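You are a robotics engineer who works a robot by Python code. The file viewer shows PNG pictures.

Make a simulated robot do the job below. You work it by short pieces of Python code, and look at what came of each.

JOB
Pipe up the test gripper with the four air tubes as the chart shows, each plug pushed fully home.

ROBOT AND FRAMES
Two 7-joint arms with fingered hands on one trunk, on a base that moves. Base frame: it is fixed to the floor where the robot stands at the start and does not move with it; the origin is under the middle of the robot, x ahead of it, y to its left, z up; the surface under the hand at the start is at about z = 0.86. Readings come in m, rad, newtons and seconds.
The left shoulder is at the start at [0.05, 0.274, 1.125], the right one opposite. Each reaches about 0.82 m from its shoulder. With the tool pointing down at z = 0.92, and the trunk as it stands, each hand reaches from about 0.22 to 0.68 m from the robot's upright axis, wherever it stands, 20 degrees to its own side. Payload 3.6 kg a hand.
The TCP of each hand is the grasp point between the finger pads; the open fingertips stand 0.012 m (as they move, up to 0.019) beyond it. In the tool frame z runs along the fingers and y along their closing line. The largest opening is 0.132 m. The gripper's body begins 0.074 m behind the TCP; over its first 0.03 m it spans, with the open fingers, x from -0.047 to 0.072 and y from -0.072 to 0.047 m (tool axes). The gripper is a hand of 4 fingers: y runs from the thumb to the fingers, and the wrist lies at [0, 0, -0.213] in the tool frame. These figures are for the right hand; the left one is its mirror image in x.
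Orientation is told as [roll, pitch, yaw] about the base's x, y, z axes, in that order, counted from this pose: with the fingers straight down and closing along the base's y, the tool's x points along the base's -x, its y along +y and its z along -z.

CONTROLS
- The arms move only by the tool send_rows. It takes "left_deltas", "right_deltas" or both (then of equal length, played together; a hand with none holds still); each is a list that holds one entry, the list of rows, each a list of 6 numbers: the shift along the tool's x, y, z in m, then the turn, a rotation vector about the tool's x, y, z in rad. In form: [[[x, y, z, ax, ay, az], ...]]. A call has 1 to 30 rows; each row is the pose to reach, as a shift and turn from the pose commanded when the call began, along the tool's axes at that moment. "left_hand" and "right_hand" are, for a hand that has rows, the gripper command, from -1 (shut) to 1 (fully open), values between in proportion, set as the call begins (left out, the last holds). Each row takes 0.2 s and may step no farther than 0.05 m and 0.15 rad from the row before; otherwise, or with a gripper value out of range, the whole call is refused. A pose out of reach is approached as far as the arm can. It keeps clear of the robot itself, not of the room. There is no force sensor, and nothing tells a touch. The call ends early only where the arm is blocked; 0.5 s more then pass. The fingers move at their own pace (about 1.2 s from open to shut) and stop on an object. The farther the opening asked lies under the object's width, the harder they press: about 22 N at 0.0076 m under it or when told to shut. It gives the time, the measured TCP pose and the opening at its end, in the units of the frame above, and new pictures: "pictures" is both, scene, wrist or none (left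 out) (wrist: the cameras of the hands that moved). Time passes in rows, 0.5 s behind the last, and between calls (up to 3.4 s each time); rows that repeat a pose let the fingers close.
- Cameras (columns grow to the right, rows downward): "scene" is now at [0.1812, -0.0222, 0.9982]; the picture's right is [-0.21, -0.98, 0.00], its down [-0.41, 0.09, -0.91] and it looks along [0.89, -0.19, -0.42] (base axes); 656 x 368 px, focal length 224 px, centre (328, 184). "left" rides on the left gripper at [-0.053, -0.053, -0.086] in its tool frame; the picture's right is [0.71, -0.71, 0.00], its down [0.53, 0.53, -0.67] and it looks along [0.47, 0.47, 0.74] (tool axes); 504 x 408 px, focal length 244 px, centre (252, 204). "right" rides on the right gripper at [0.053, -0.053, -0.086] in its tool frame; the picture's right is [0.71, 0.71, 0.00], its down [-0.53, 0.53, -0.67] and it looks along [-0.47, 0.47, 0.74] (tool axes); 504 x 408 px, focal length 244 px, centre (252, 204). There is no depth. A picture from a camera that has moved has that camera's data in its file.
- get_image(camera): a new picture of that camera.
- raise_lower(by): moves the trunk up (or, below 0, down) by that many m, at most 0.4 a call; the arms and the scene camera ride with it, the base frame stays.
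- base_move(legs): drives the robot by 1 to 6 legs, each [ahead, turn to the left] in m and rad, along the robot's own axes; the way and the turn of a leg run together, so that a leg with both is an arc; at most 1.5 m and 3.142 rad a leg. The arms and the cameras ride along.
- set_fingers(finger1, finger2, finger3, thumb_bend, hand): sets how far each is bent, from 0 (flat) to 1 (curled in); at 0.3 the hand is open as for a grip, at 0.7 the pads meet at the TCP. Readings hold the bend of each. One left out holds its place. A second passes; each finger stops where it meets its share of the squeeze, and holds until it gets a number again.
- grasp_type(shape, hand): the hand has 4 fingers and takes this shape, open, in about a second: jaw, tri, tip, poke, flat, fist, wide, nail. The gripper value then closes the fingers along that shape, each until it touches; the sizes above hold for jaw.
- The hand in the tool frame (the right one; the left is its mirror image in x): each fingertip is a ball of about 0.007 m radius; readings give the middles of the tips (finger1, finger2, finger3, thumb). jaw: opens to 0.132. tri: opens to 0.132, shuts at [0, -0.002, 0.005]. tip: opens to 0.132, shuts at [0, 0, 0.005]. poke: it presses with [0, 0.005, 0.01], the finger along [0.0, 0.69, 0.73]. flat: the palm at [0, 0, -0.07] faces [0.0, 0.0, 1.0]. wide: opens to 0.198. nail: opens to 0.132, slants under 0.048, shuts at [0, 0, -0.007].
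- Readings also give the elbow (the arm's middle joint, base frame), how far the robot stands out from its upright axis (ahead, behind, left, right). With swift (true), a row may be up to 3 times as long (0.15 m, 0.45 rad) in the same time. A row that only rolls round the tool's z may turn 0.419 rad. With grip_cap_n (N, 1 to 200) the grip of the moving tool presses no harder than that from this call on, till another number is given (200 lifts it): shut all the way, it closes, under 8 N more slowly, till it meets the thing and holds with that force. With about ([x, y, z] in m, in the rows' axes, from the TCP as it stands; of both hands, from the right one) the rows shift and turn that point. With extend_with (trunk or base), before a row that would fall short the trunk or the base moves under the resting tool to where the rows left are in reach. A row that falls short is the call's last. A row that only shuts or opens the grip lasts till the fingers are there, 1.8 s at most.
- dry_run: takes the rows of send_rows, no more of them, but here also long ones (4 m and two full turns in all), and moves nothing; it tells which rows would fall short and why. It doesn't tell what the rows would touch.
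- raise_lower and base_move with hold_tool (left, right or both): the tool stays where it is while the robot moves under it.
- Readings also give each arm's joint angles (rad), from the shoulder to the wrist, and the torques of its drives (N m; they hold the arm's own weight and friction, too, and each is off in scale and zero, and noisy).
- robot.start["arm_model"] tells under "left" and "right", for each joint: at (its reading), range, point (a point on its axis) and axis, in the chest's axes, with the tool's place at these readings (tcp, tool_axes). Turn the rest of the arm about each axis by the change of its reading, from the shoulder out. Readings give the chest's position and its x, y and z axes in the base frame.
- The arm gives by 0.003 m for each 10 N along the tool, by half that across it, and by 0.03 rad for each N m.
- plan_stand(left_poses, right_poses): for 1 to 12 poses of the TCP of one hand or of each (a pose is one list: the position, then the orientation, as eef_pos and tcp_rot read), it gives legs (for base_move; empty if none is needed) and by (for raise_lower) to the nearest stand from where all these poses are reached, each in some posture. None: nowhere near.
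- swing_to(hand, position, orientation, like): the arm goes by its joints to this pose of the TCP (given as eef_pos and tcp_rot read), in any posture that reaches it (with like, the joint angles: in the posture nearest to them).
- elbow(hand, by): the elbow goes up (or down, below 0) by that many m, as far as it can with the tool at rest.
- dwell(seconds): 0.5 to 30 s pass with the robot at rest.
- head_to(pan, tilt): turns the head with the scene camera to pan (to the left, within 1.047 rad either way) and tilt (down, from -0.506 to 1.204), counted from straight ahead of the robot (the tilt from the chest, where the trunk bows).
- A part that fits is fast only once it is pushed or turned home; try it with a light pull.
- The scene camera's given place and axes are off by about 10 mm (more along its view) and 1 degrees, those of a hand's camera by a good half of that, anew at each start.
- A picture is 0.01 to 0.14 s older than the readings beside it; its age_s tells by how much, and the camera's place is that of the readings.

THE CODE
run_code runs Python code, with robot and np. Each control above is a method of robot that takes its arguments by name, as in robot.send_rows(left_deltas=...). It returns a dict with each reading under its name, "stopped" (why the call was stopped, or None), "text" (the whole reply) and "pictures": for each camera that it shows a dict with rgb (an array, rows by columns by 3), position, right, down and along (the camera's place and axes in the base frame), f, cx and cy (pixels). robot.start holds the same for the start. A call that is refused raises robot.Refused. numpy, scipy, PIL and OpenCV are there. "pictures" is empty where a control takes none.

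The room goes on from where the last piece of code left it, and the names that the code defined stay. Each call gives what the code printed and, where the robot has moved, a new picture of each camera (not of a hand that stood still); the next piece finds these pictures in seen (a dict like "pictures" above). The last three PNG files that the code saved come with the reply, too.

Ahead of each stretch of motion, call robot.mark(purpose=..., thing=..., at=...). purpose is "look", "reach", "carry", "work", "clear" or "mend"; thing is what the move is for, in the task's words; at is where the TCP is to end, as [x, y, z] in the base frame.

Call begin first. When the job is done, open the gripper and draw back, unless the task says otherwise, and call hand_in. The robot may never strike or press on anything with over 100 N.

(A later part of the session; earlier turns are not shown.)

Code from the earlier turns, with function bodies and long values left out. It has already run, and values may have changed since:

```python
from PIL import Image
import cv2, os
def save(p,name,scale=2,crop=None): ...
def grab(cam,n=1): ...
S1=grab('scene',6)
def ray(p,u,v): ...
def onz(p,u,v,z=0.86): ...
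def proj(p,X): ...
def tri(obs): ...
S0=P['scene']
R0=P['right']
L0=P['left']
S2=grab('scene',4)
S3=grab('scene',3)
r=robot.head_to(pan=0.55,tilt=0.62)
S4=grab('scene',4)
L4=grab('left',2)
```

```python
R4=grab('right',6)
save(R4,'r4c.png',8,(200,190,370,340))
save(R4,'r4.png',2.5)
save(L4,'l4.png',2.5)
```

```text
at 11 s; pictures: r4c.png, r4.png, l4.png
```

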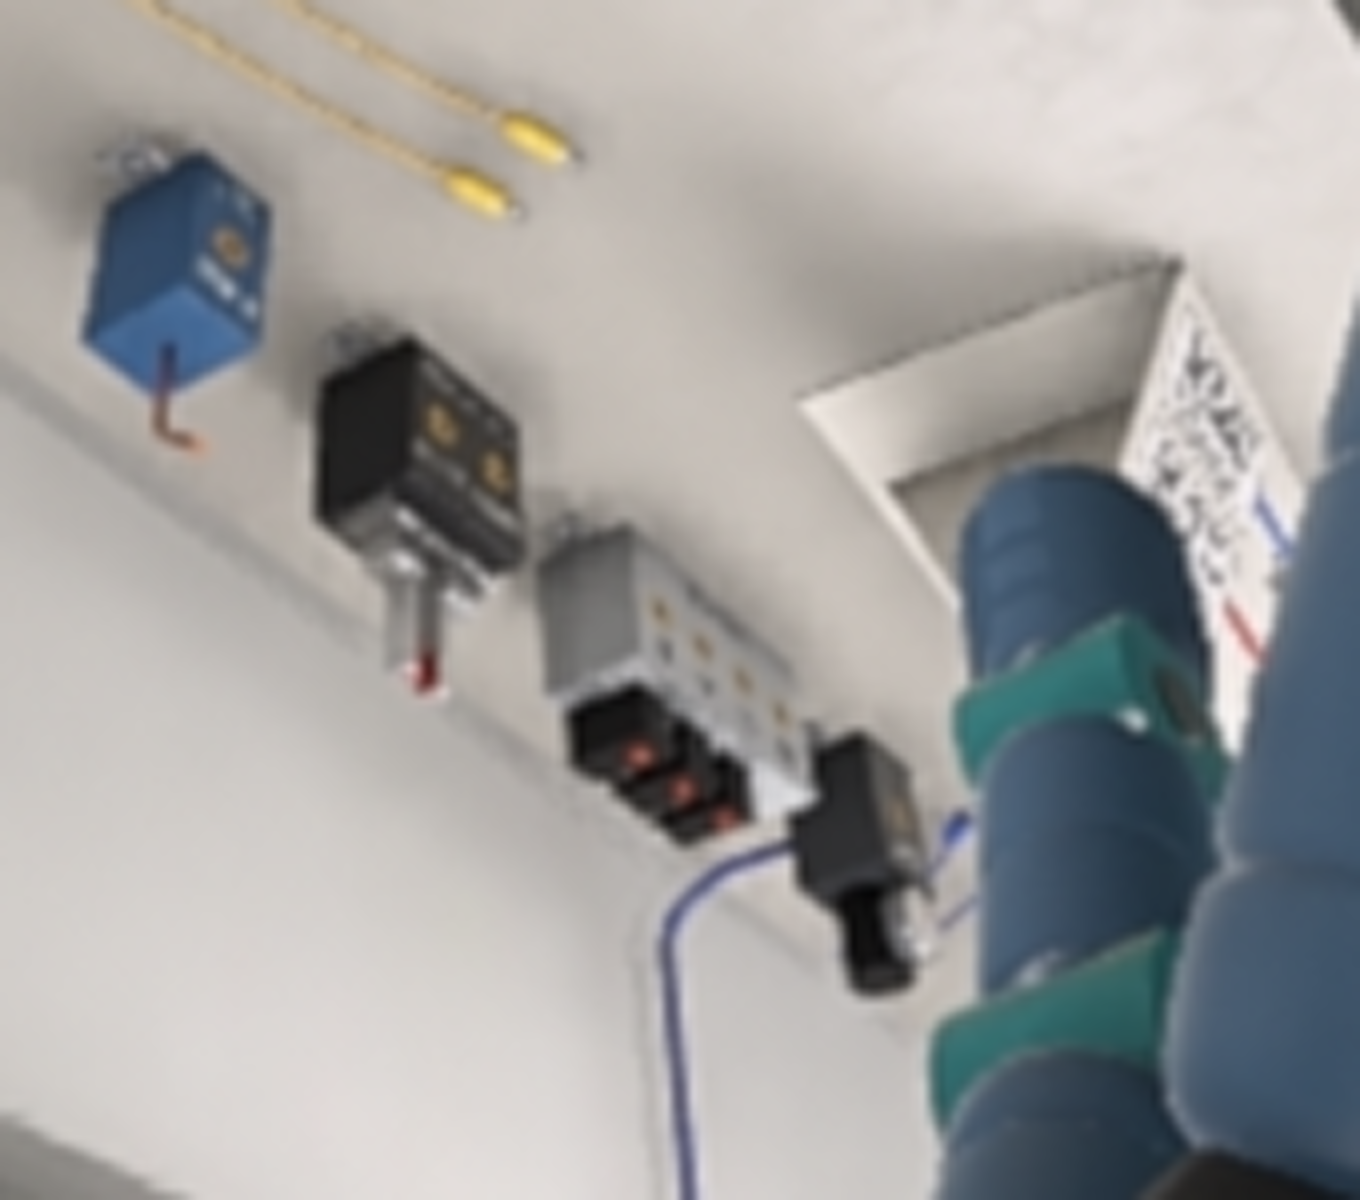

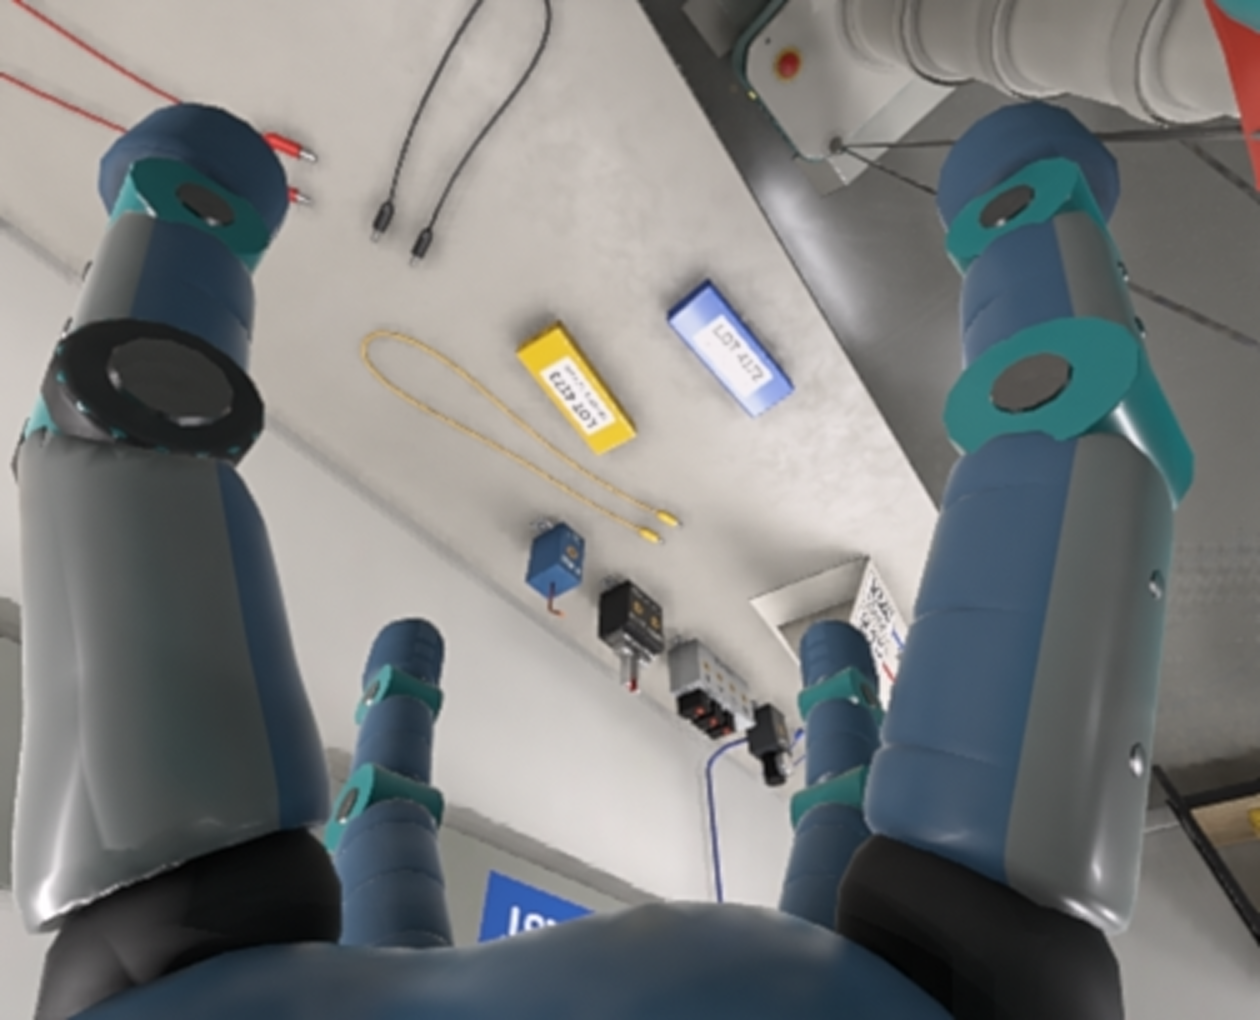

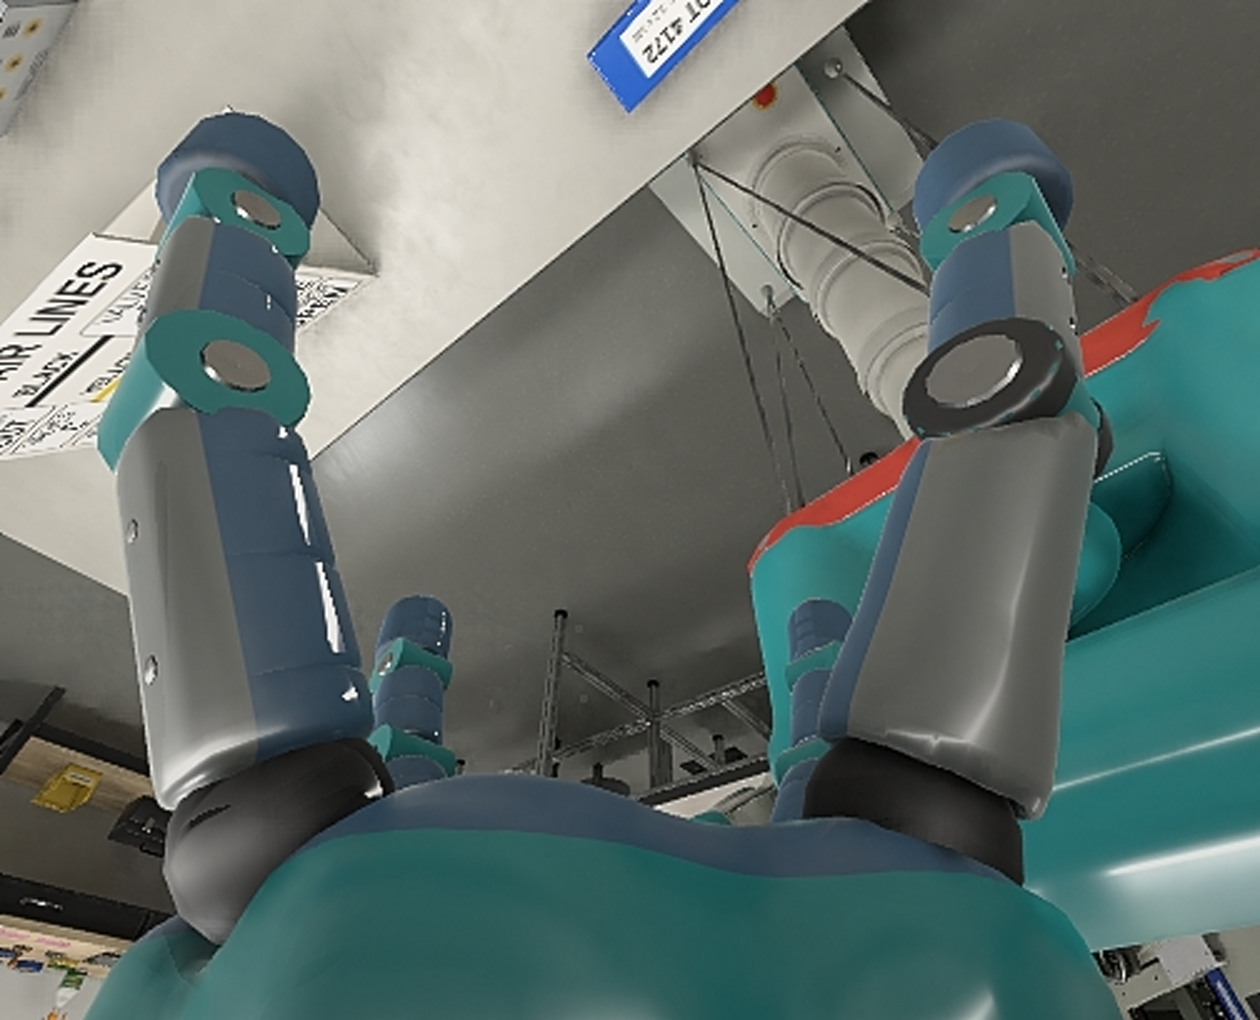

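```python
from PIL import ImageDraw
V=dict(S0=S0,S1=S1,S2=S2,S3=S3,S4=S4,R0=R0,R4=R4,L0=L0,L4=L4)
for n in V: V[n]['cam']={'S':'scene','R':'right','L':'left'}[n[0]]
def zoom(p,box,k=8,grid=10,pts=None,gamma=1.0):
    x0,y0,x1,y1=[int(b) for b in box]
    H,W=p['rgb'].shape[:2]
    im=cv2.copyMakeBorder(p['rgb'],200,200,200,200,cv2.BORDER_CONSTANT)[y0+200:y1+200,x0+200:x1+200]
    if gamma!=1: im=(255*(im/255.)**gamma).astype(np.uint8)
    im=cv2.resize(np.ascontiguousarray(im),None,fx=k,fy=k,interpolation=cv2.INTER_CUBIC)
    I=Image.fromarray(im);d=ImageDraw.Draw(I)
    if grid:
        for x in range((x0//grid+1)*grid,x1,grid):
            d.line([((x-x0)*k,0),((x-x0)*k,8)],fill=(255,0,255));d.text(((x-x0)*k+2,8),str(x),fill=(255,0,255))
        for y in range((y0//grid+1)*grid,y1,grid):
            d.line([(0,(y-y0)*k),(8,(y-y0)*k)],fill=(255,0,255));d.text((10,(y-y0)*k-4),str(y),fill=(255,0,255))
    if pts is not None:
        for q in pts:
            a,b=(q[0]-x0)*k,(q[1]-y0)*k
            d.line([(a-5,b),(a+5,b)],fill=(0,255,0));d.line([(a,b-5),(a,b+5)],fill=(0,255,0))
    return I
def gold(p,u,v,r=5):
    im=p['rgb'].astype(float)
    for it in range(4):
        ys,xs=np.mgrid[int(v-r-1):int(v+r+2),int(u-r-1):int(u+r+2)]
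        a=im[ys,xs]; w=np.clip((a[...,0]-a[...,2])/(a.sum(-1)+30)-0.06,0,0.15)*(np.hypot(xs+.5-u,ys+.5-v)<=r)
        u,v=(w*(xs+.5)).sum()/w.sum(),(w*(ys+.5)).sum()/w.sum()
    return np.array([u,v])
OBS=[]
k=2.5
g=dict(S0=dict(BLOW=(618,323),CLOSE=(457,326),OPEN=(407,327),B=(240,330),A=(193,331),C=(146,332),IN=(96,333)),
 S1=dict(BLOW=(1376,436),CLOSE=(1163,409),OPEN=(1116,403),B=(994,387),A=(967,384),C=(942,381),IN=(918,378)),
 S3=dict(BLOW=(1135,869),CLOSE=(958,839),OPEN=(914,831),B=(795,809),A=(767,805),C=(741,800),IN=(716,795)),
 S4=dict(BLOW=(1106,467),CLOSE=(981,425),OPEN=(948,414),B=(857,382),A=(834,375),C=(812,368),IN=(792,361)),
 R0=dict(BLOW=(551,746),CLOSE=(639,797),OPEN=(661,812),B=(726,848),A=(742,858),C=(757,868),IN=(772,877)))
for n,d in g.items():
    for f,(u,v) in d.items():
        q=gold(V[n],u/k,v/k,{'BLOW':8,'CLOSE':6.5,'OPEN':6.5}.get(f,5) if n in('S0','S1','S3') else 4.5 if f in('BLOW','CLOSE','OPEN') else 3.5)
        OBS.append((n,f,q[0],q[1],0.3));print(n,f,q,q-[u/k,v/k])
for f,(u,v) in dict(BLOW=(230,246),CLOSE=(442,425),OPEN=(497,472),B=(661,612),A=(703,647),C=(743,680),IN=(781,713),OUT=(901,815)).items():
    OBS.append(('R4',f,200+u/8,190+v/8,0.4))
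zoom(S0,(180,130,380,245),8).save('a.png')
zoom(S4,(380,180,656,368),6).save('b.png')
zoom(R4,(90,40,340,230),6).save('c.png')
```

```text
S0 BLOW [247.7566 129.3037] [0.5566 0.1037]
S0 CLOSE [182.7264 130.5512] [-0.0736  0.1512]
S0 OPEN [162.8067 130.7872] [ 0.0067 -0.0128]
S0 B [ 96.4956 132.374 ] [0.4956 0.374 ]
S0 A [ 77.6419 132.8134] [0.4419 0.4134]
S0 C [ 58.3307 133.1015] [-0.0693  0.3015]
S0 IN [ 38.966  133.6251] [0.566  0.4251]
S1 BLOW [550.7248 174.7791] [0.3248 0.3791]
S1 CLOSE [465.7693 164.0635] [0.5693 0.4635]
S1 OPEN [446.8602 161.4508] [0.4602 0.2508]
S1 B [397.8077 155.1108] [0.2077 0.3108]
S1 A [386.766  153.7808] [-0.034   0.1808]
S1 C [376.6033 152.4413] [-0.1967  0.0413]
S1 IN [367.2355 151.3361] [0.0355 0.1361]
S3 BLOW [454.2995 348.3802] [0.2995 0.7802]
S3 CLOSE [383.1528 335.5261] [-0.0472 -0.0739]
S3 OPEN [365.8647 332.5207] [0.2647 0.1207]
S3 B [318.2934 324.0578] [0.2934 0.4578]
S3 A [307.0524 322.0156] [0.2524 0.0156]
S3 C [296.4683 320.1799] [0.0683 0.1799]
S3 IN [286.4591 318.4059] [0.0591 0.4059]
S4 BLOW [442.949 187.166] [0.549 0.366]
S4 CLOSE [392.4358 170.0927] [0.0358 0.0927]
S4 OPEN [379.5209 165.5859] [ 0.3209 -0.0141]
S4 B [342.7666 153.3226] [-0.0334  0.5226]
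S4 A [333.7542 150.2793] [0.1542 0.2793]
S4 C [325.0721 147.2656] [0.2721 0.0656]
S4 IN [316.887  144.6449] [0.087  0.2449]
R0 BLOW [220.3597 299.0217] [-0.0403  0.6217]
R0 CLOSE [255.4662 319.2922] [-0.1338  0.4922]
R0 OPEN [264.5245 324.6098] [ 0.1245 -0.1902]
R0 B [290.1297 339.5262] [-0.2703  0.3262]
R0 A [296.4562 343.038 ] [-0.3438 -0.162 ]
R0 C [302.4783 346.8439] [-0.3217 -0.3561]
R0 IN [308.1443 349.976 ] [-0.6557 -0.824 ]
at 11 s; pictures: a.png, b.png, c.png
```

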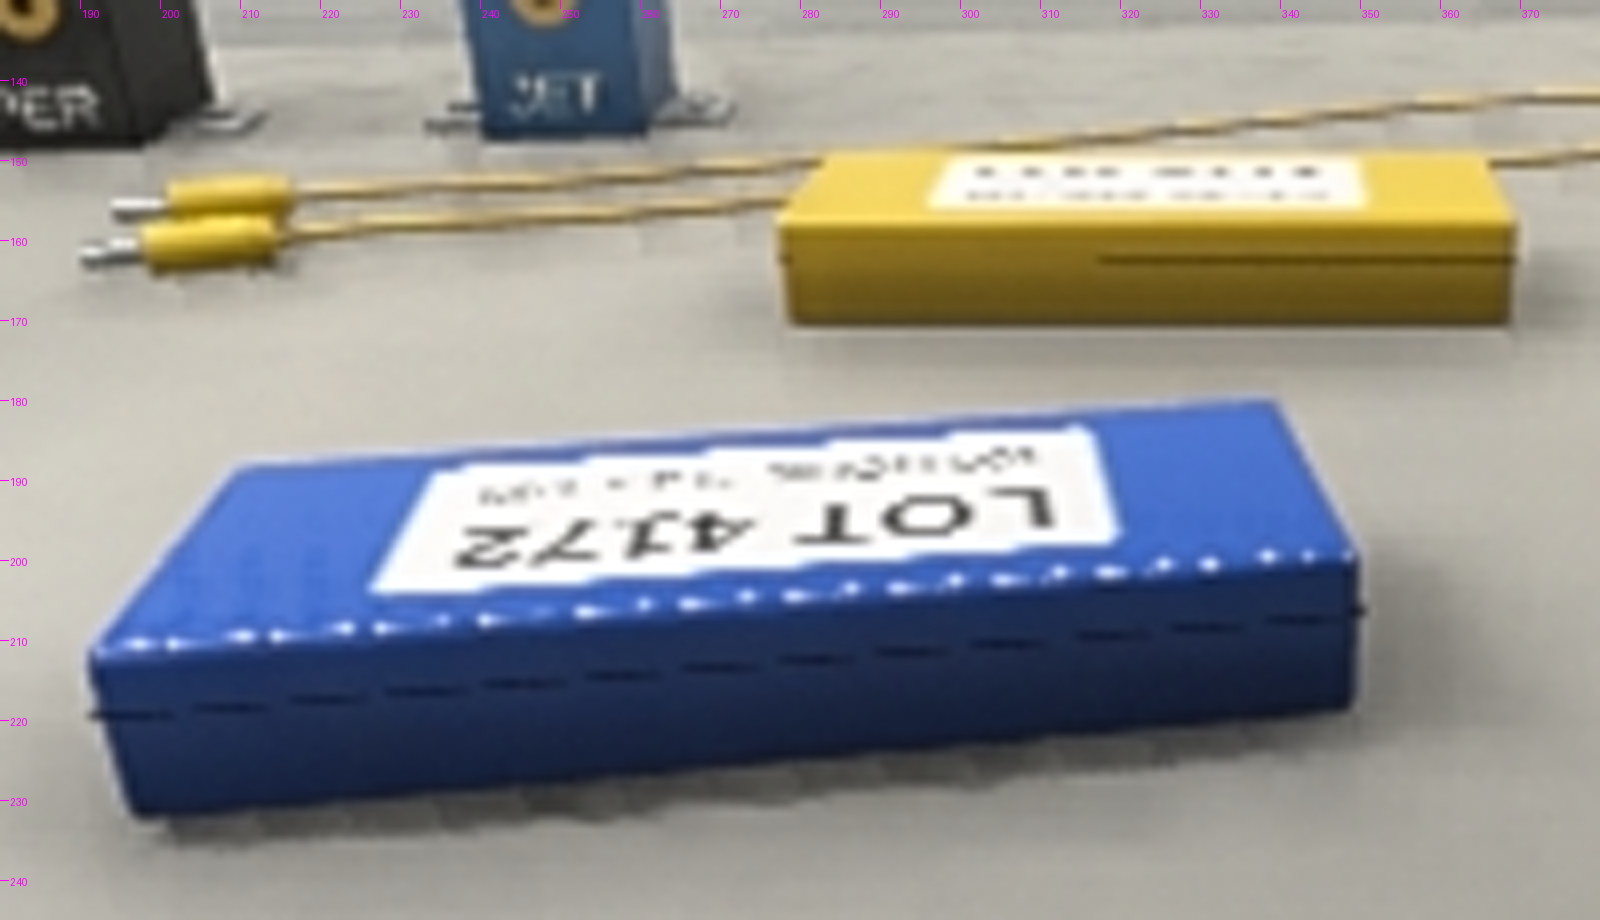

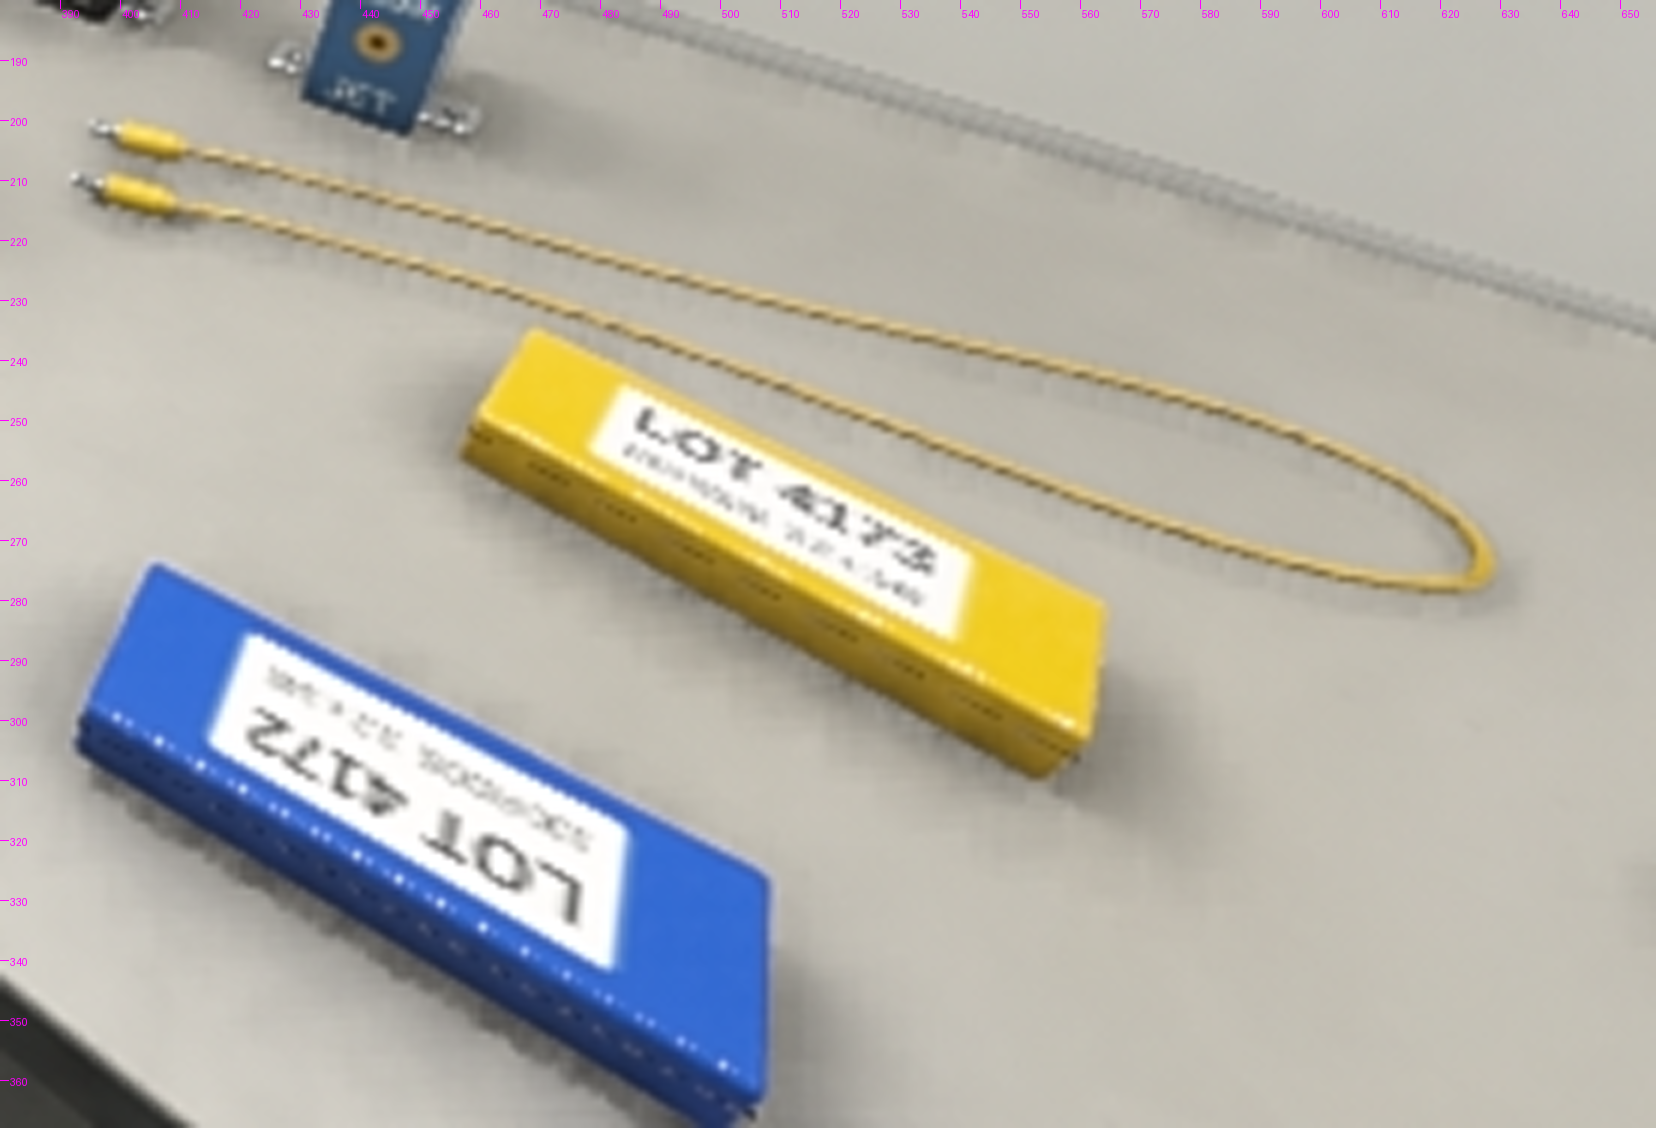

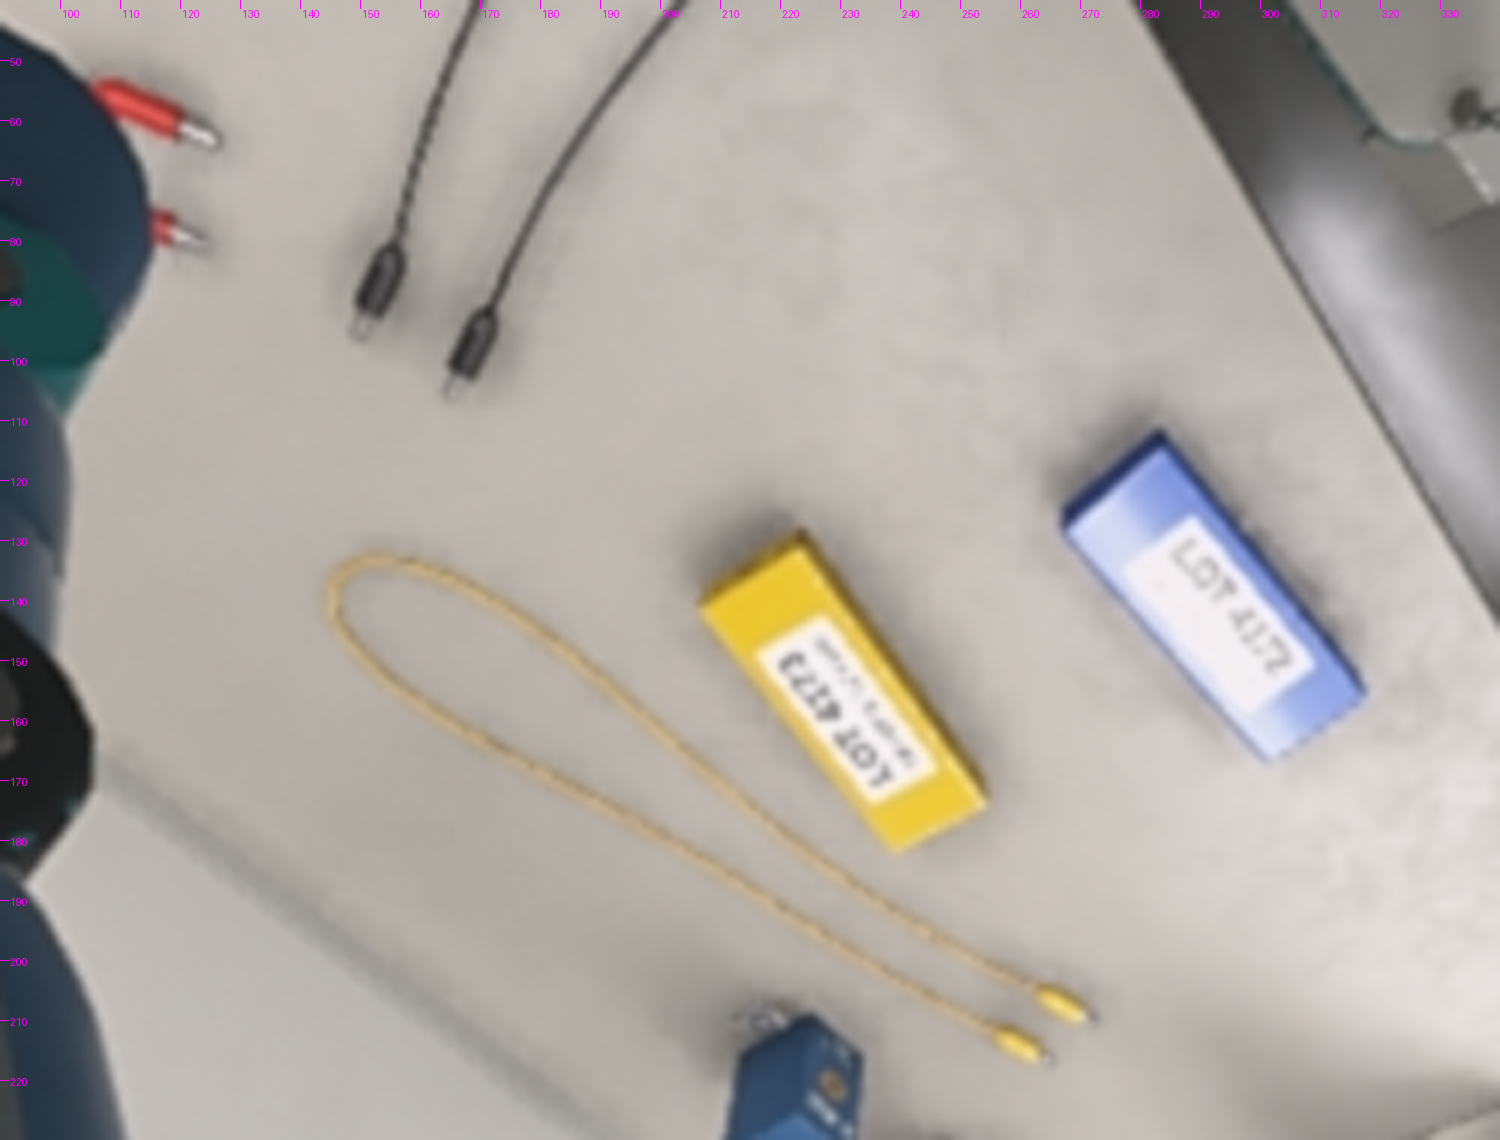

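```python
def add(n,box0,k,d,s=0.5):
    for f,(u,v) in d.items(): OBS.append((n,f,box0[0]+u/k,box0[1]+v/k,s))
add('S0',(180,130),8,dict(bFL=(368,594),bBL=(434,471),bBR=(1093,426),bFR=(1124,542),yFL=(925,208),yBL=(946,157),yBR=(1352,155),yFR=(1370,208),jetFL=(481,140),jetFR=(650,136),Y1=(228,196),Y2=(212,243)))
add('S4',(380,180),6,dict(bFL=(207,742),bBL=(245,631),bBR=(629,828),bFR=(616,972),yFL=(588,451),yBL=(622,383),yBR=(973,556),yFR=(957,642),jetFL=(300,98),jetFR=(410,137),Y1=(151,140),Y2=(140,194)))
add('R4',(90,40),6,dict(bFR=(1191,513),bBR=(1122,567),bBL=(1252,716),bFL=(1317,665),yFR=(822,612),yBR=(754,650),yBL=(876,805),yFL=(938,770),Y1=(1018,1043),Y2=(1062,1003),K1=(473,345),K2=(380,282),jetFR=(808,1014)))
def mont(ims,name,cols=None):
    cols=cols or len(ims); rows=(len(ims)+cols-1)//cols
    w=max(i.width for i in ims);h=max(i.height for i in ims)
    M=Image.new('RGB',(w*cols,h*rows))
    for j,i in enumerate(ims): M.paste(i,((j%cols)*w,(j//cols)*h))
    M.save(name)
zoom(R0,(100,130,360,300),6).save('a.png')
mont([zoom(L0,(215,0,345,90),6),zoom(L4,(215,0,345,90),6),zoom(S1,(526,200,656,368),5),zoom(S2,(0,200,160,368),5)],'b.png',2)
zoom(S2,(220,0,400,250),6).save('c.png')
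```

```text
at 11 s; pictures: a.png, b.png, c.png
```

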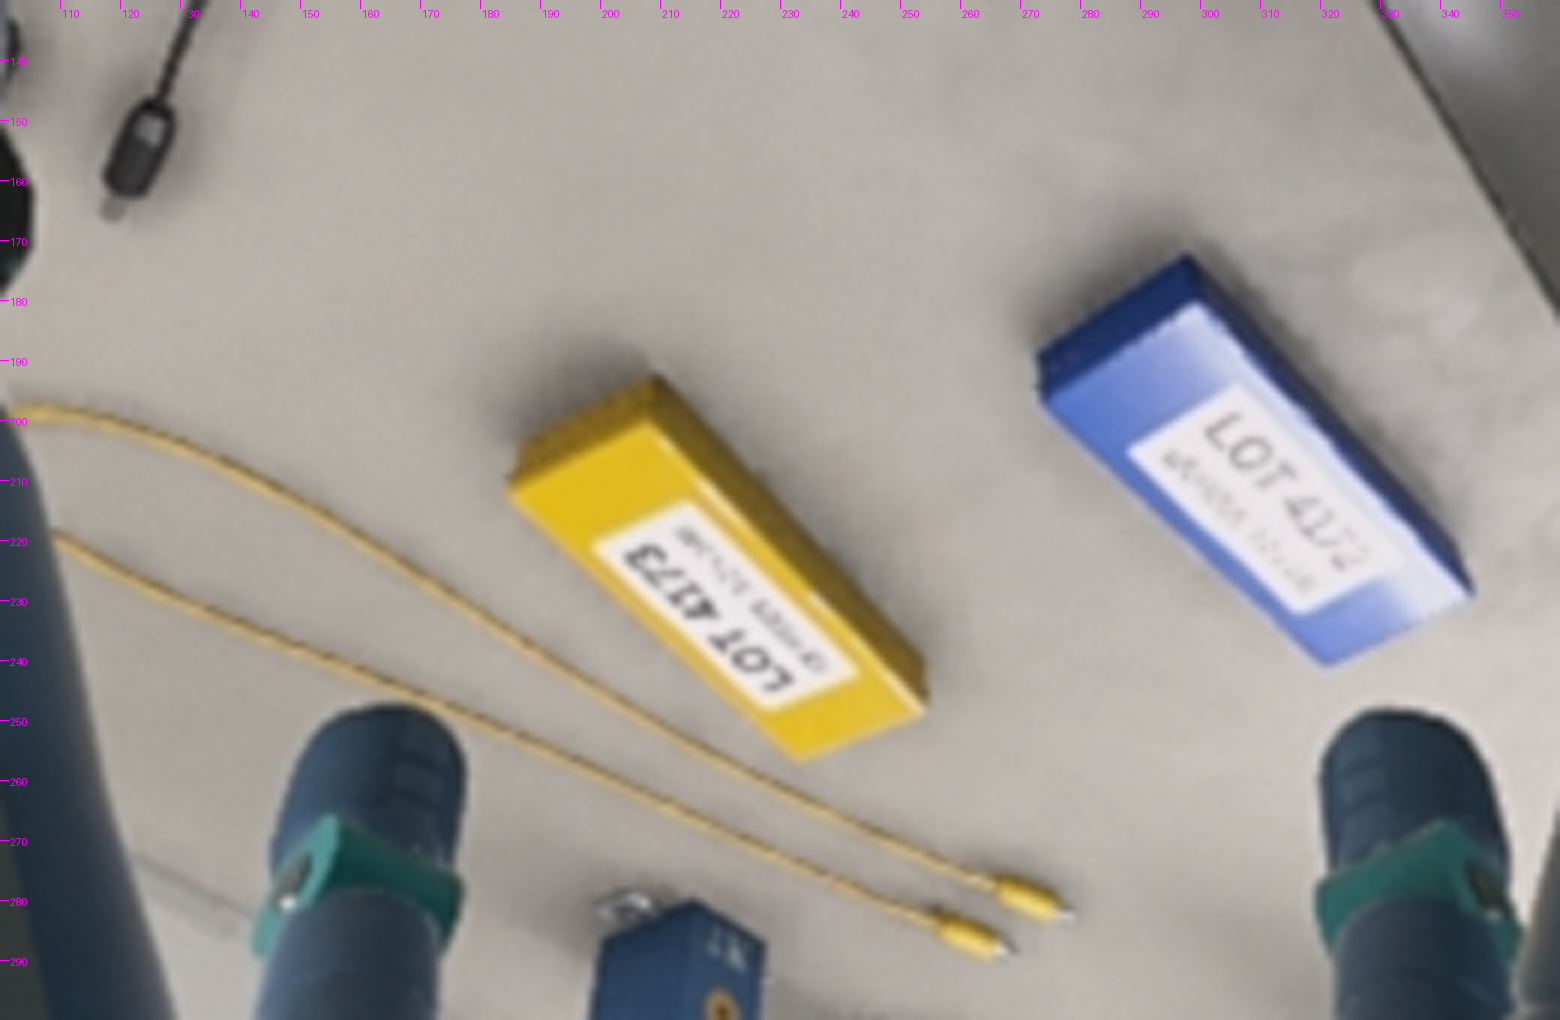

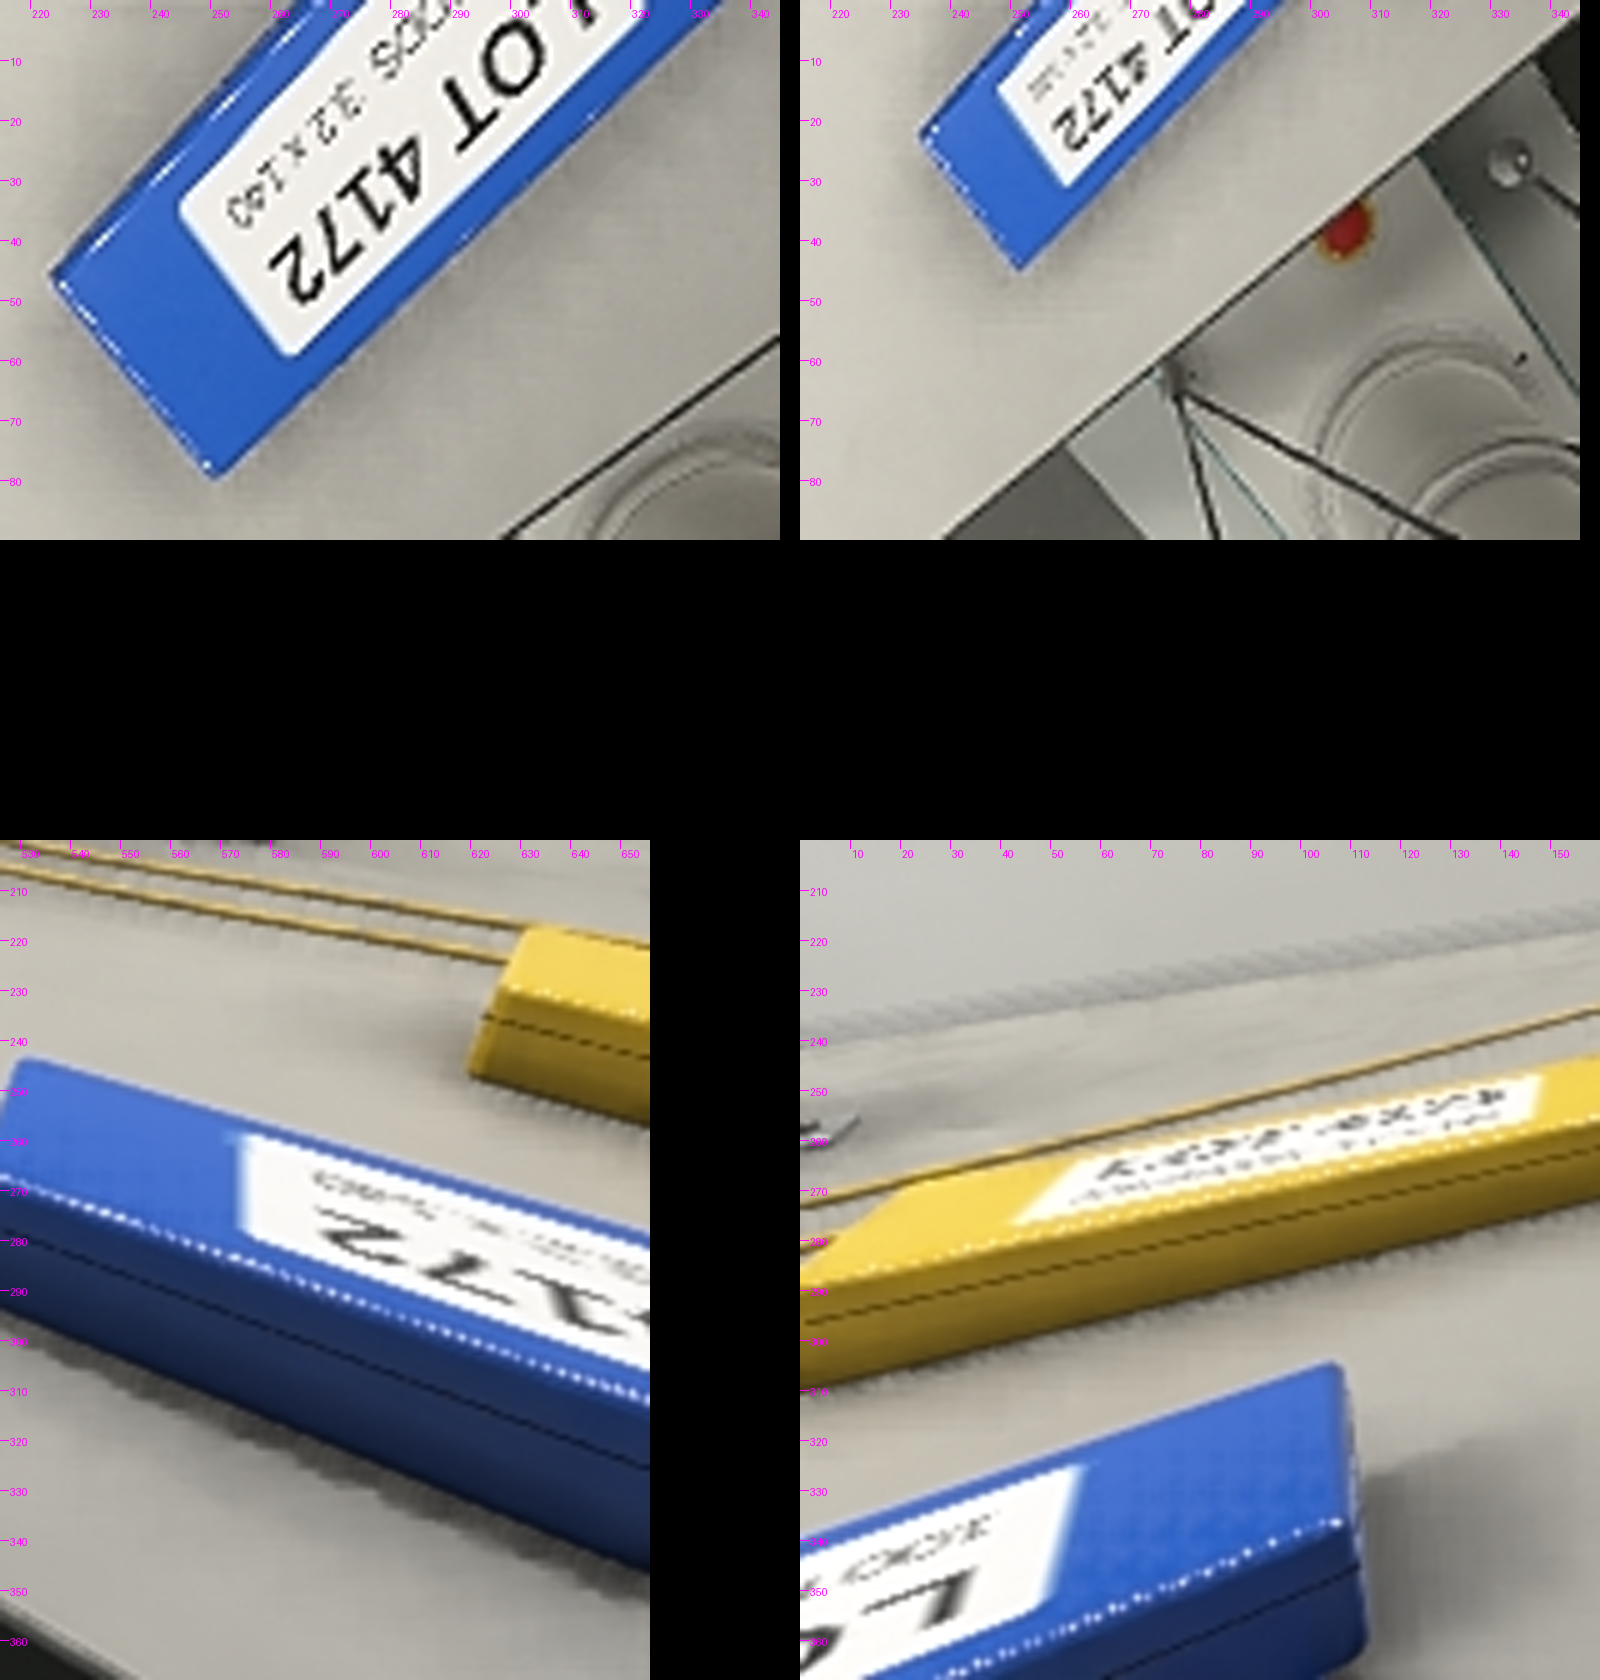

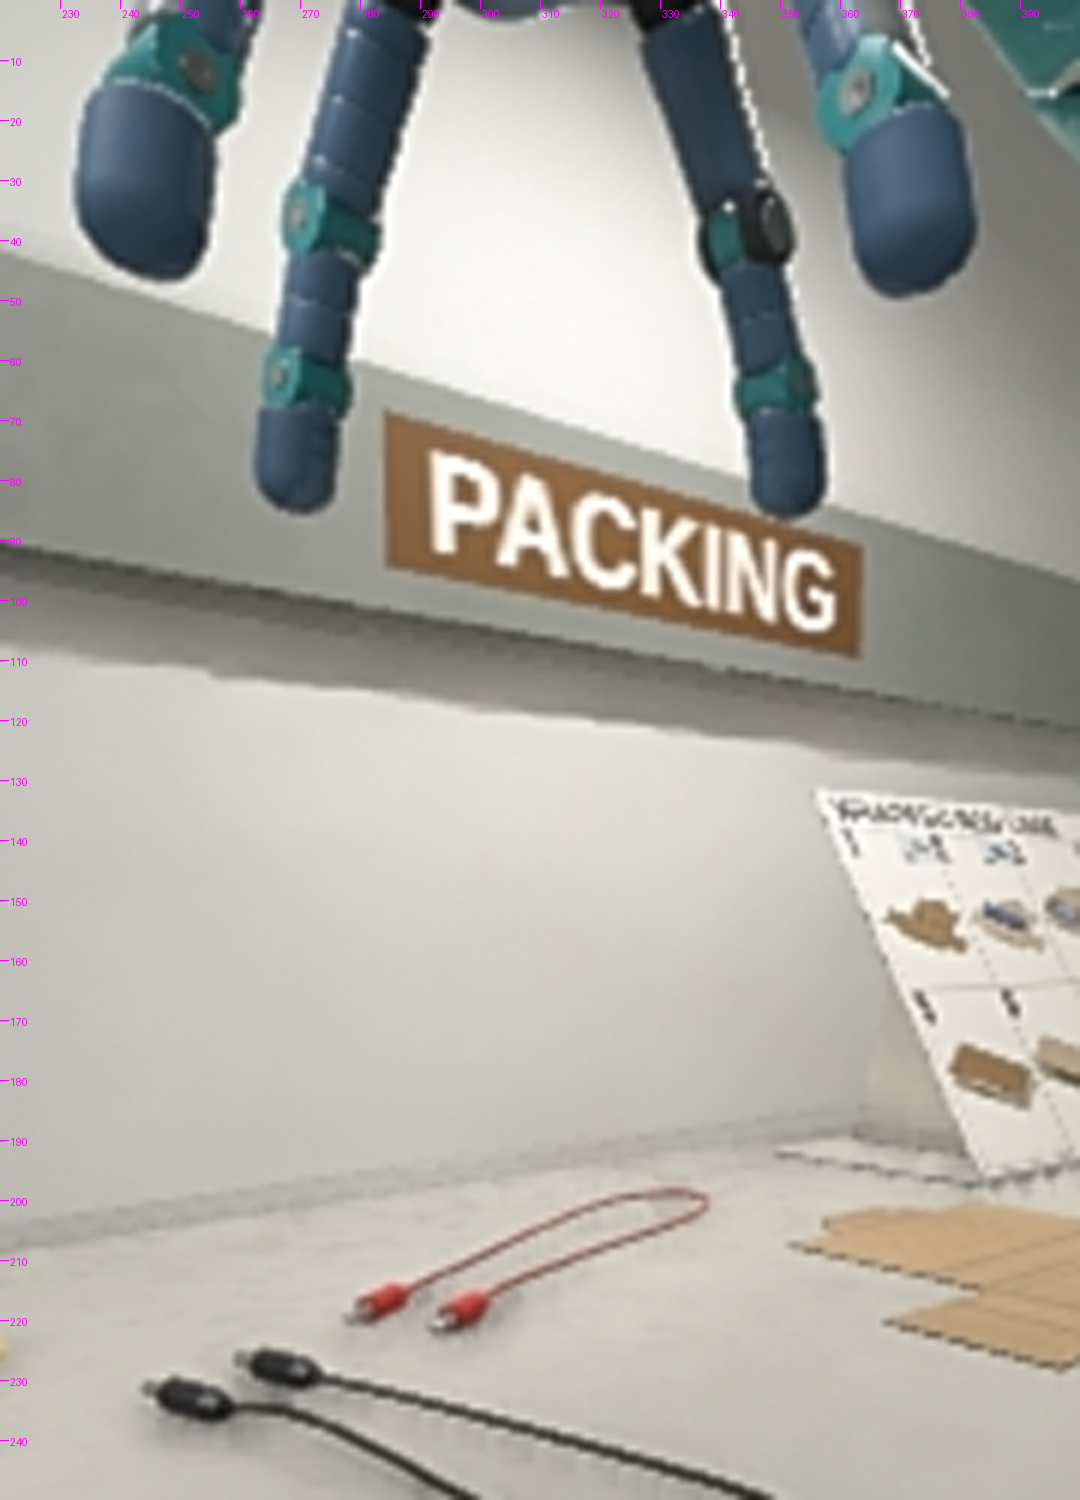

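```python
from scipy.spatial.transform import Rotation as Rot
from scipy.optimize import least_squares
add('R0',(100,130),6,dict(bFR=(1235,381),bBR=(1125,451),bBL=(1303,616),yFR=(690,499),yBR=(588,545),yBL=(768,712),yFL=(861,673),Y1=(972,936),Y2=(1029,898),K1=(139,150),jetFR=(692,900),jetFL=(766,943)))
add('L0',(215,0),6,dict(bBL=(176,206),bFL=(290,360)))
add('L4',(215,0),6,dict(bBL=(995-800,88),bFL=(1066-800,189)))
add('S1',(526,200),5,dict(bBL=(240,1131-840),bFL=(244,1234-840)))
add('S2',(0,200),5,dict(bBR=(1086-800,1463-840),bFR=(1043-800,1608-840),yFL=(1008-800,1227-840),yBL=(1078-800,1157-840),yBR=(1545-800,1074-840),yFR=(1530-800,1117-840)))
add('S2',(220,0),6,dict(K1=(193,1399),K2=(285,1368),R1=(382,1301),R2=(464,1309)))
add('S0',(0,0),2.5,dict(K1=(1078,390),K2=(1118,385),R1=(1160,368),R2=(1207,377),chBR=(207,417),grFL=(395,374),grFR=(495,372),vFL=(92,380),vFR=(297,377),vTR=(256,282),vTL=(47,286),vTB=(303,279),noz=(604,202)),0.8)
add('S1',(0,0),2.5,dict(Y1=(1233,486),Y2=(1232,500),jetFL=(1322,484),jetFR=(1408,498),grFL=(1090,446),grFR=(1190,458),noz=(1416,293),corner=(480,389)),0.8)
add('S1',(250,50),8,dict(chTR=(1066,94),chTL=(358,290),chFR=(612,1135),chFL=(92,905),chBR=(1105,1028),vTL=(897,712),vTR=(1250,738),vTB=(1336,730),vFR=(1232,962)),0.7)
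add('S3',(0,0),2.5,dict(chTR=(742,593),chTL=(528,612),chFL=(356,865),chBR=(767,908),sgTL=(765,492),sgTR=(1021,443),sgBL=(763,543),sgBR=(1029,507),noz=(1114,726),corner=(68,838)),0.8)
add('S4',(0,0),2.5,dict(chTR=(808,246),chTL=(594,197),chFL=(541,403),chFR=(714,530),chBR=(836,460),sgTL=(823,8),sgBL=(823,89),sgBR=(1166,90),noz=(1139,378),corner=(333,367)),0.8)
add('S1',(0,0),2.5,dict(sgTL=(969,58),sgBL=(966,129)),0.8)
add('R4',(200,190),8,dict(chFR=(1182,262),chBR=(797,402),noz=(198,447),grFR=(412,337),vFR=(630,525),vTR=(645,655),vTB=(548,700),vTL=(818,795)),0.8)
add('R4',(0,0),2.5,dict(sgBR=(492,871)),0.8)
add('L4',(0,0),2.5,dict(chFR=(378,273),chTR=(94,233)),0.8)
add('L0',(0,0),2.5,dict(chBR=(8,185)),0.8)
R_REF=np.diag([-1.,1,-1])
def Rrpy(rpy): return Rot.from_euler('xyz',rpy).as_matrix()@R_REF
def rpyR(R): return Rot.from_matrix(R@R_REF.T).as_euler('xyz')
KNOWN={}
st=robot.start
for j,t in enumerate(st['right_fingertips']): KNOWN['rt%d'%j]=np.array([0.3281,-0.2597,1.1267])+Rrpy([.001,.001,.001])@np.array(t)
for j,t in enumerate(st['left_fingertips']): KNOWN['lt%d'%j]=np.array([0.4157,0.0457,1.1857])+Rrpy([.001,.002,.001])@np.array(t)
for f in KNOWN: print(f,proj(S2 if f[0]=='r' else S3,KNOWN[f]))
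add('S2',(220,0),6,dict(rt1=(145,215),rt2=(297,473),rt3=(788,479),rt0=(910,236)),1.0)
add('S3',(0,0),2.5,dict(lt1=(898,418),lt0=(1068,440),lt2=(1041,302),lt3=(1265,348)),1.0)
CAL={c:np.zeros(6) for c in('scene','right','left')}
def cal(p,c=None):
    c=CAL[p['cam']] if c is None else c
    Rm=np.stack([p['right'],p['down'],p['along']],1)
    U,_,Vt=np.linalg.svd(Rm);Rm=U@Vt
    R2=Rm@Rot.from_rotvec(c[3:6]).as_matrix()
    q=dict(p);q['position']=p['position']+Rm@c[:3];q['right'],q['down'],q['along']=R2.T
    return q
PTS={}
def BA(verbose=True,extra=None):
    names=sorted({o[1] for o in OBS if o[1] not in KNOWN and sum(q[1]==o[1] for q in OBS)>1})
    obs=[o for o in OBS if o[1] in KNOWN or o[1] in names]
    views=sorted({o[0] for o in obs})
    X0=[PTS[f] if f in PTS else tri([(cal(V[o[0]]),o[2],o[3]) for o in obs if o[1]==f])[0] for f in names]
    cams=list(CAL);nv=len(views)
    x0=np.r_[np.concatenate([CAL[c] for c in cams]),np.zeros(6*nv),np.ravel(X0)]
    sig=np.r_[[.007,.007,.012,.015,.015,.015],[.004,.004,.007,.008,.008,.008]*2]
    byv={v:[o for o in obs if o[0]==v] for v in views}
    def res(x,show=False):
        X=dict(zip(names,x[18+6*nv:].reshape(-1,3)));X.update(KNOWN)
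        out=[x[:18]/sig,(x[18:18+6*nv].reshape(-1,6)/[.0004,.0004,.0004,.001,.001,.001]).ravel()]
        for i,v in enumerate(views):
            ci=cams.index(V[v]['cam']);q=cal(V[v],x[ci*6:ci*6+6]+x[18+6*i:24+6*i])
            o=byv[v];e=proj(q,np.array([X[a[1]] for a in o]))-np.array([a[2:4] for a in o])
            out.append((e/np.array([a[4] for a in o])[:,None]).ravel())
            if show:
                print(v,'rms %.2f'%np.sqrt((e**2).mean()),[(a[1],np.round(b,1).tolist()) for a,b in zip(o,e) if np.abs(b).max()>2*a[4]])
        if extra: out.append(extra(X))
        return np.concatenate(out)
    s=least_squares(res,x0,loss='soft_l1',f_scale=1.5,x_scale=0.001)
    for i,c in enumerate(cams): CAL[c]=s.x[i*6:i*6+6]
    PTS.update(zip(names,s.x[18+6*nv:].reshape(-1,3)))
    if verbose:
        res(s.x,True)
        C=np.sqrt(np.diag(np.linalg.inv(s.jac.T@s.jac)))
        for i,c in enumerate(cams): print(c,CAL[c],C[i*6:i*6+6])
        for j,f in enumerate(names): print(f,PTS[f],C[18+6*nv+3*j:21+6*nv+3*j])
BA()
```

```text
rt0 [371.9016  38.3757]
rt1 [248.9059  33.6864]
rt2 [271.9878  75.4464]
rt3 [351.6415  77.0261]
lt0 [425.9011 174.0496]
lt1 [360.141 164.82 ]
lt2 [415.4952 122.4037]
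lt3 [502.1214 140.6287]
L0 rms 0.15 []
L4 rms 0.30 []
R0 rms 0.14 []
R4 rms 0.35 []
S0 rms 0.36 []
S1 rms 0.34 []
S2 rms 0.55 []
S3 rms 0.45 [('chTL', [1.6, -0.0])]
S4 rms 0.22 []
scene [ 0.0018  0.0026  0.0061  0.024  -0.0027  0.006 ] [0.0005 0.0007 0.0005 0.0017 0.0017 0.0009]
right [-0.0001  0.0012  0.0053  0.0115 -0.0048 -0.0028] [0.0018 0.0013 0.0015 0.002  0.0026 0.0022]
left [-0.0004  0.0024 -0.0083 -0.0024  0.0037 -0.0079] [0.002  0.0022 0.003  0.0036 0.0039 0.0038]
A [0.8009 0.4191 0.9038] [0.0029 0.0018 0.0012]
B [0.796  0.3799 0.9039] [0.0028 0.0017 0.0011]
BLOW [0.7538 0.0485 0.9038] [0.0022 0.0009 0.0008]
C [0.8061 0.4588 0.904 ] [0.003  0.002  0.0012]
CLOSE [0.7723 0.1948 0.9039] [0.0024 0.001  0.001 ]
IN [0.8113 0.4984 0.9037] [0.0031 0.0022 0.0013]
K1 [ 0.566  -0.3177  0.8661] [0.0019 0.0014 0.0013]
K2 [ 0.5712 -0.3575  0.8663] [0.002  0.0016 0.0014]
OPEN [0.7776 0.2383 0.9042] [0.0025 0.0012 0.001 ]
R1 [ 0.6201 -0.4401  0.8649] [0.0127 0.0106 0.0043]
R2 [ 0.5825 -0.4548  0.8651] [0.0111 0.0105 0.0041]
Y1 [0.6786 0.1232 0.8676] [0.0024 0.0011 0.0013]
Y2 [0.64   0.1178 0.867 ] [0.0023 0.001  0.0012]
bBL [0.4433 0.0333 0.8848] [0.0013 0.0005 0.0008]
bBR [ 0.4381 -0.064   0.8845] [0.0014 0.0006 0.0009]
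bFL [0.4038 0.0352 0.8852] [0.0012 0.0005 0.0008]
bFR [ 0.399  -0.0614  0.8841] [0.0013 0.0006 0.0009]
chBR [0.6696 0.3398 0.8617] [0.0032 0.0023 0.0017]
chFL [0.5809 0.7939 0.859 ] [0.0074 0.0128 0.0044]
chFR [0.4858 0.3824 0.8635] [0.0024 0.0025 0.0022]
chTL [0.7163 0.7544 1.1238] [0.0081 0.01   0.0019]
chTR [0.6305 0.3496 1.1248] [0.0026 0.0018 0.0012]
corner [0.4801 1.2137 0.8584] [0.0067 0.0229 0.0055]
grFL [0.7675 0.2557 0.8615] [0.0147 0.0061 0.0036]
grFR [0.768 0.169 0.862] [0.0057 0.0024 0.0023]
jetFL [0.7582 0.0725 0.86  ] [0.003  0.0011 0.0014]
jetFR [0.7525 0.0234 0.8608] [0.0026 0.0011 0.0013]
noz [0.7602 0.0479 1.0085] [0.0033 0.0011 0.0011]
sgBL [0.9773 0.543  1.2442] [0.0116 0.007  0.0026]
sgBR [0.9172 0.1078 1.2444] [0.0045 0.0018 0.0015]
sgTL [0.9784 0.5438 1.3338] [0.0107 0.0065 0.0032]
vFR [0.7991 0.3555 0.8593] [0.0069 0.0041 0.0026]
vTB [0.8507 0.3485 0.9432] [0.0057 0.0032 0.0018]
vTL [0.811  0.5171 0.9445] [0.0059 0.0052 0.0019]
vTR [0.7902 0.3524 0.9449] [0.0053 0.0034 0.0018]
yBL [ 0.6057 -0.0578  0.8858] [0.002  0.0008 0.001 ]
yBR [ 0.5841 -0.1519  0.8847] [0.0018 0.0009 0.001 ]
yFL [ 0.5684 -0.0487  0.8844] [0.0018 0.0007 0.0009]
yFR [ 0.5455 -0.1426  0.8852] [0.0017 0.0009 0.001 ]
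at 11 s; pictures: none, as the robot has not moved
```

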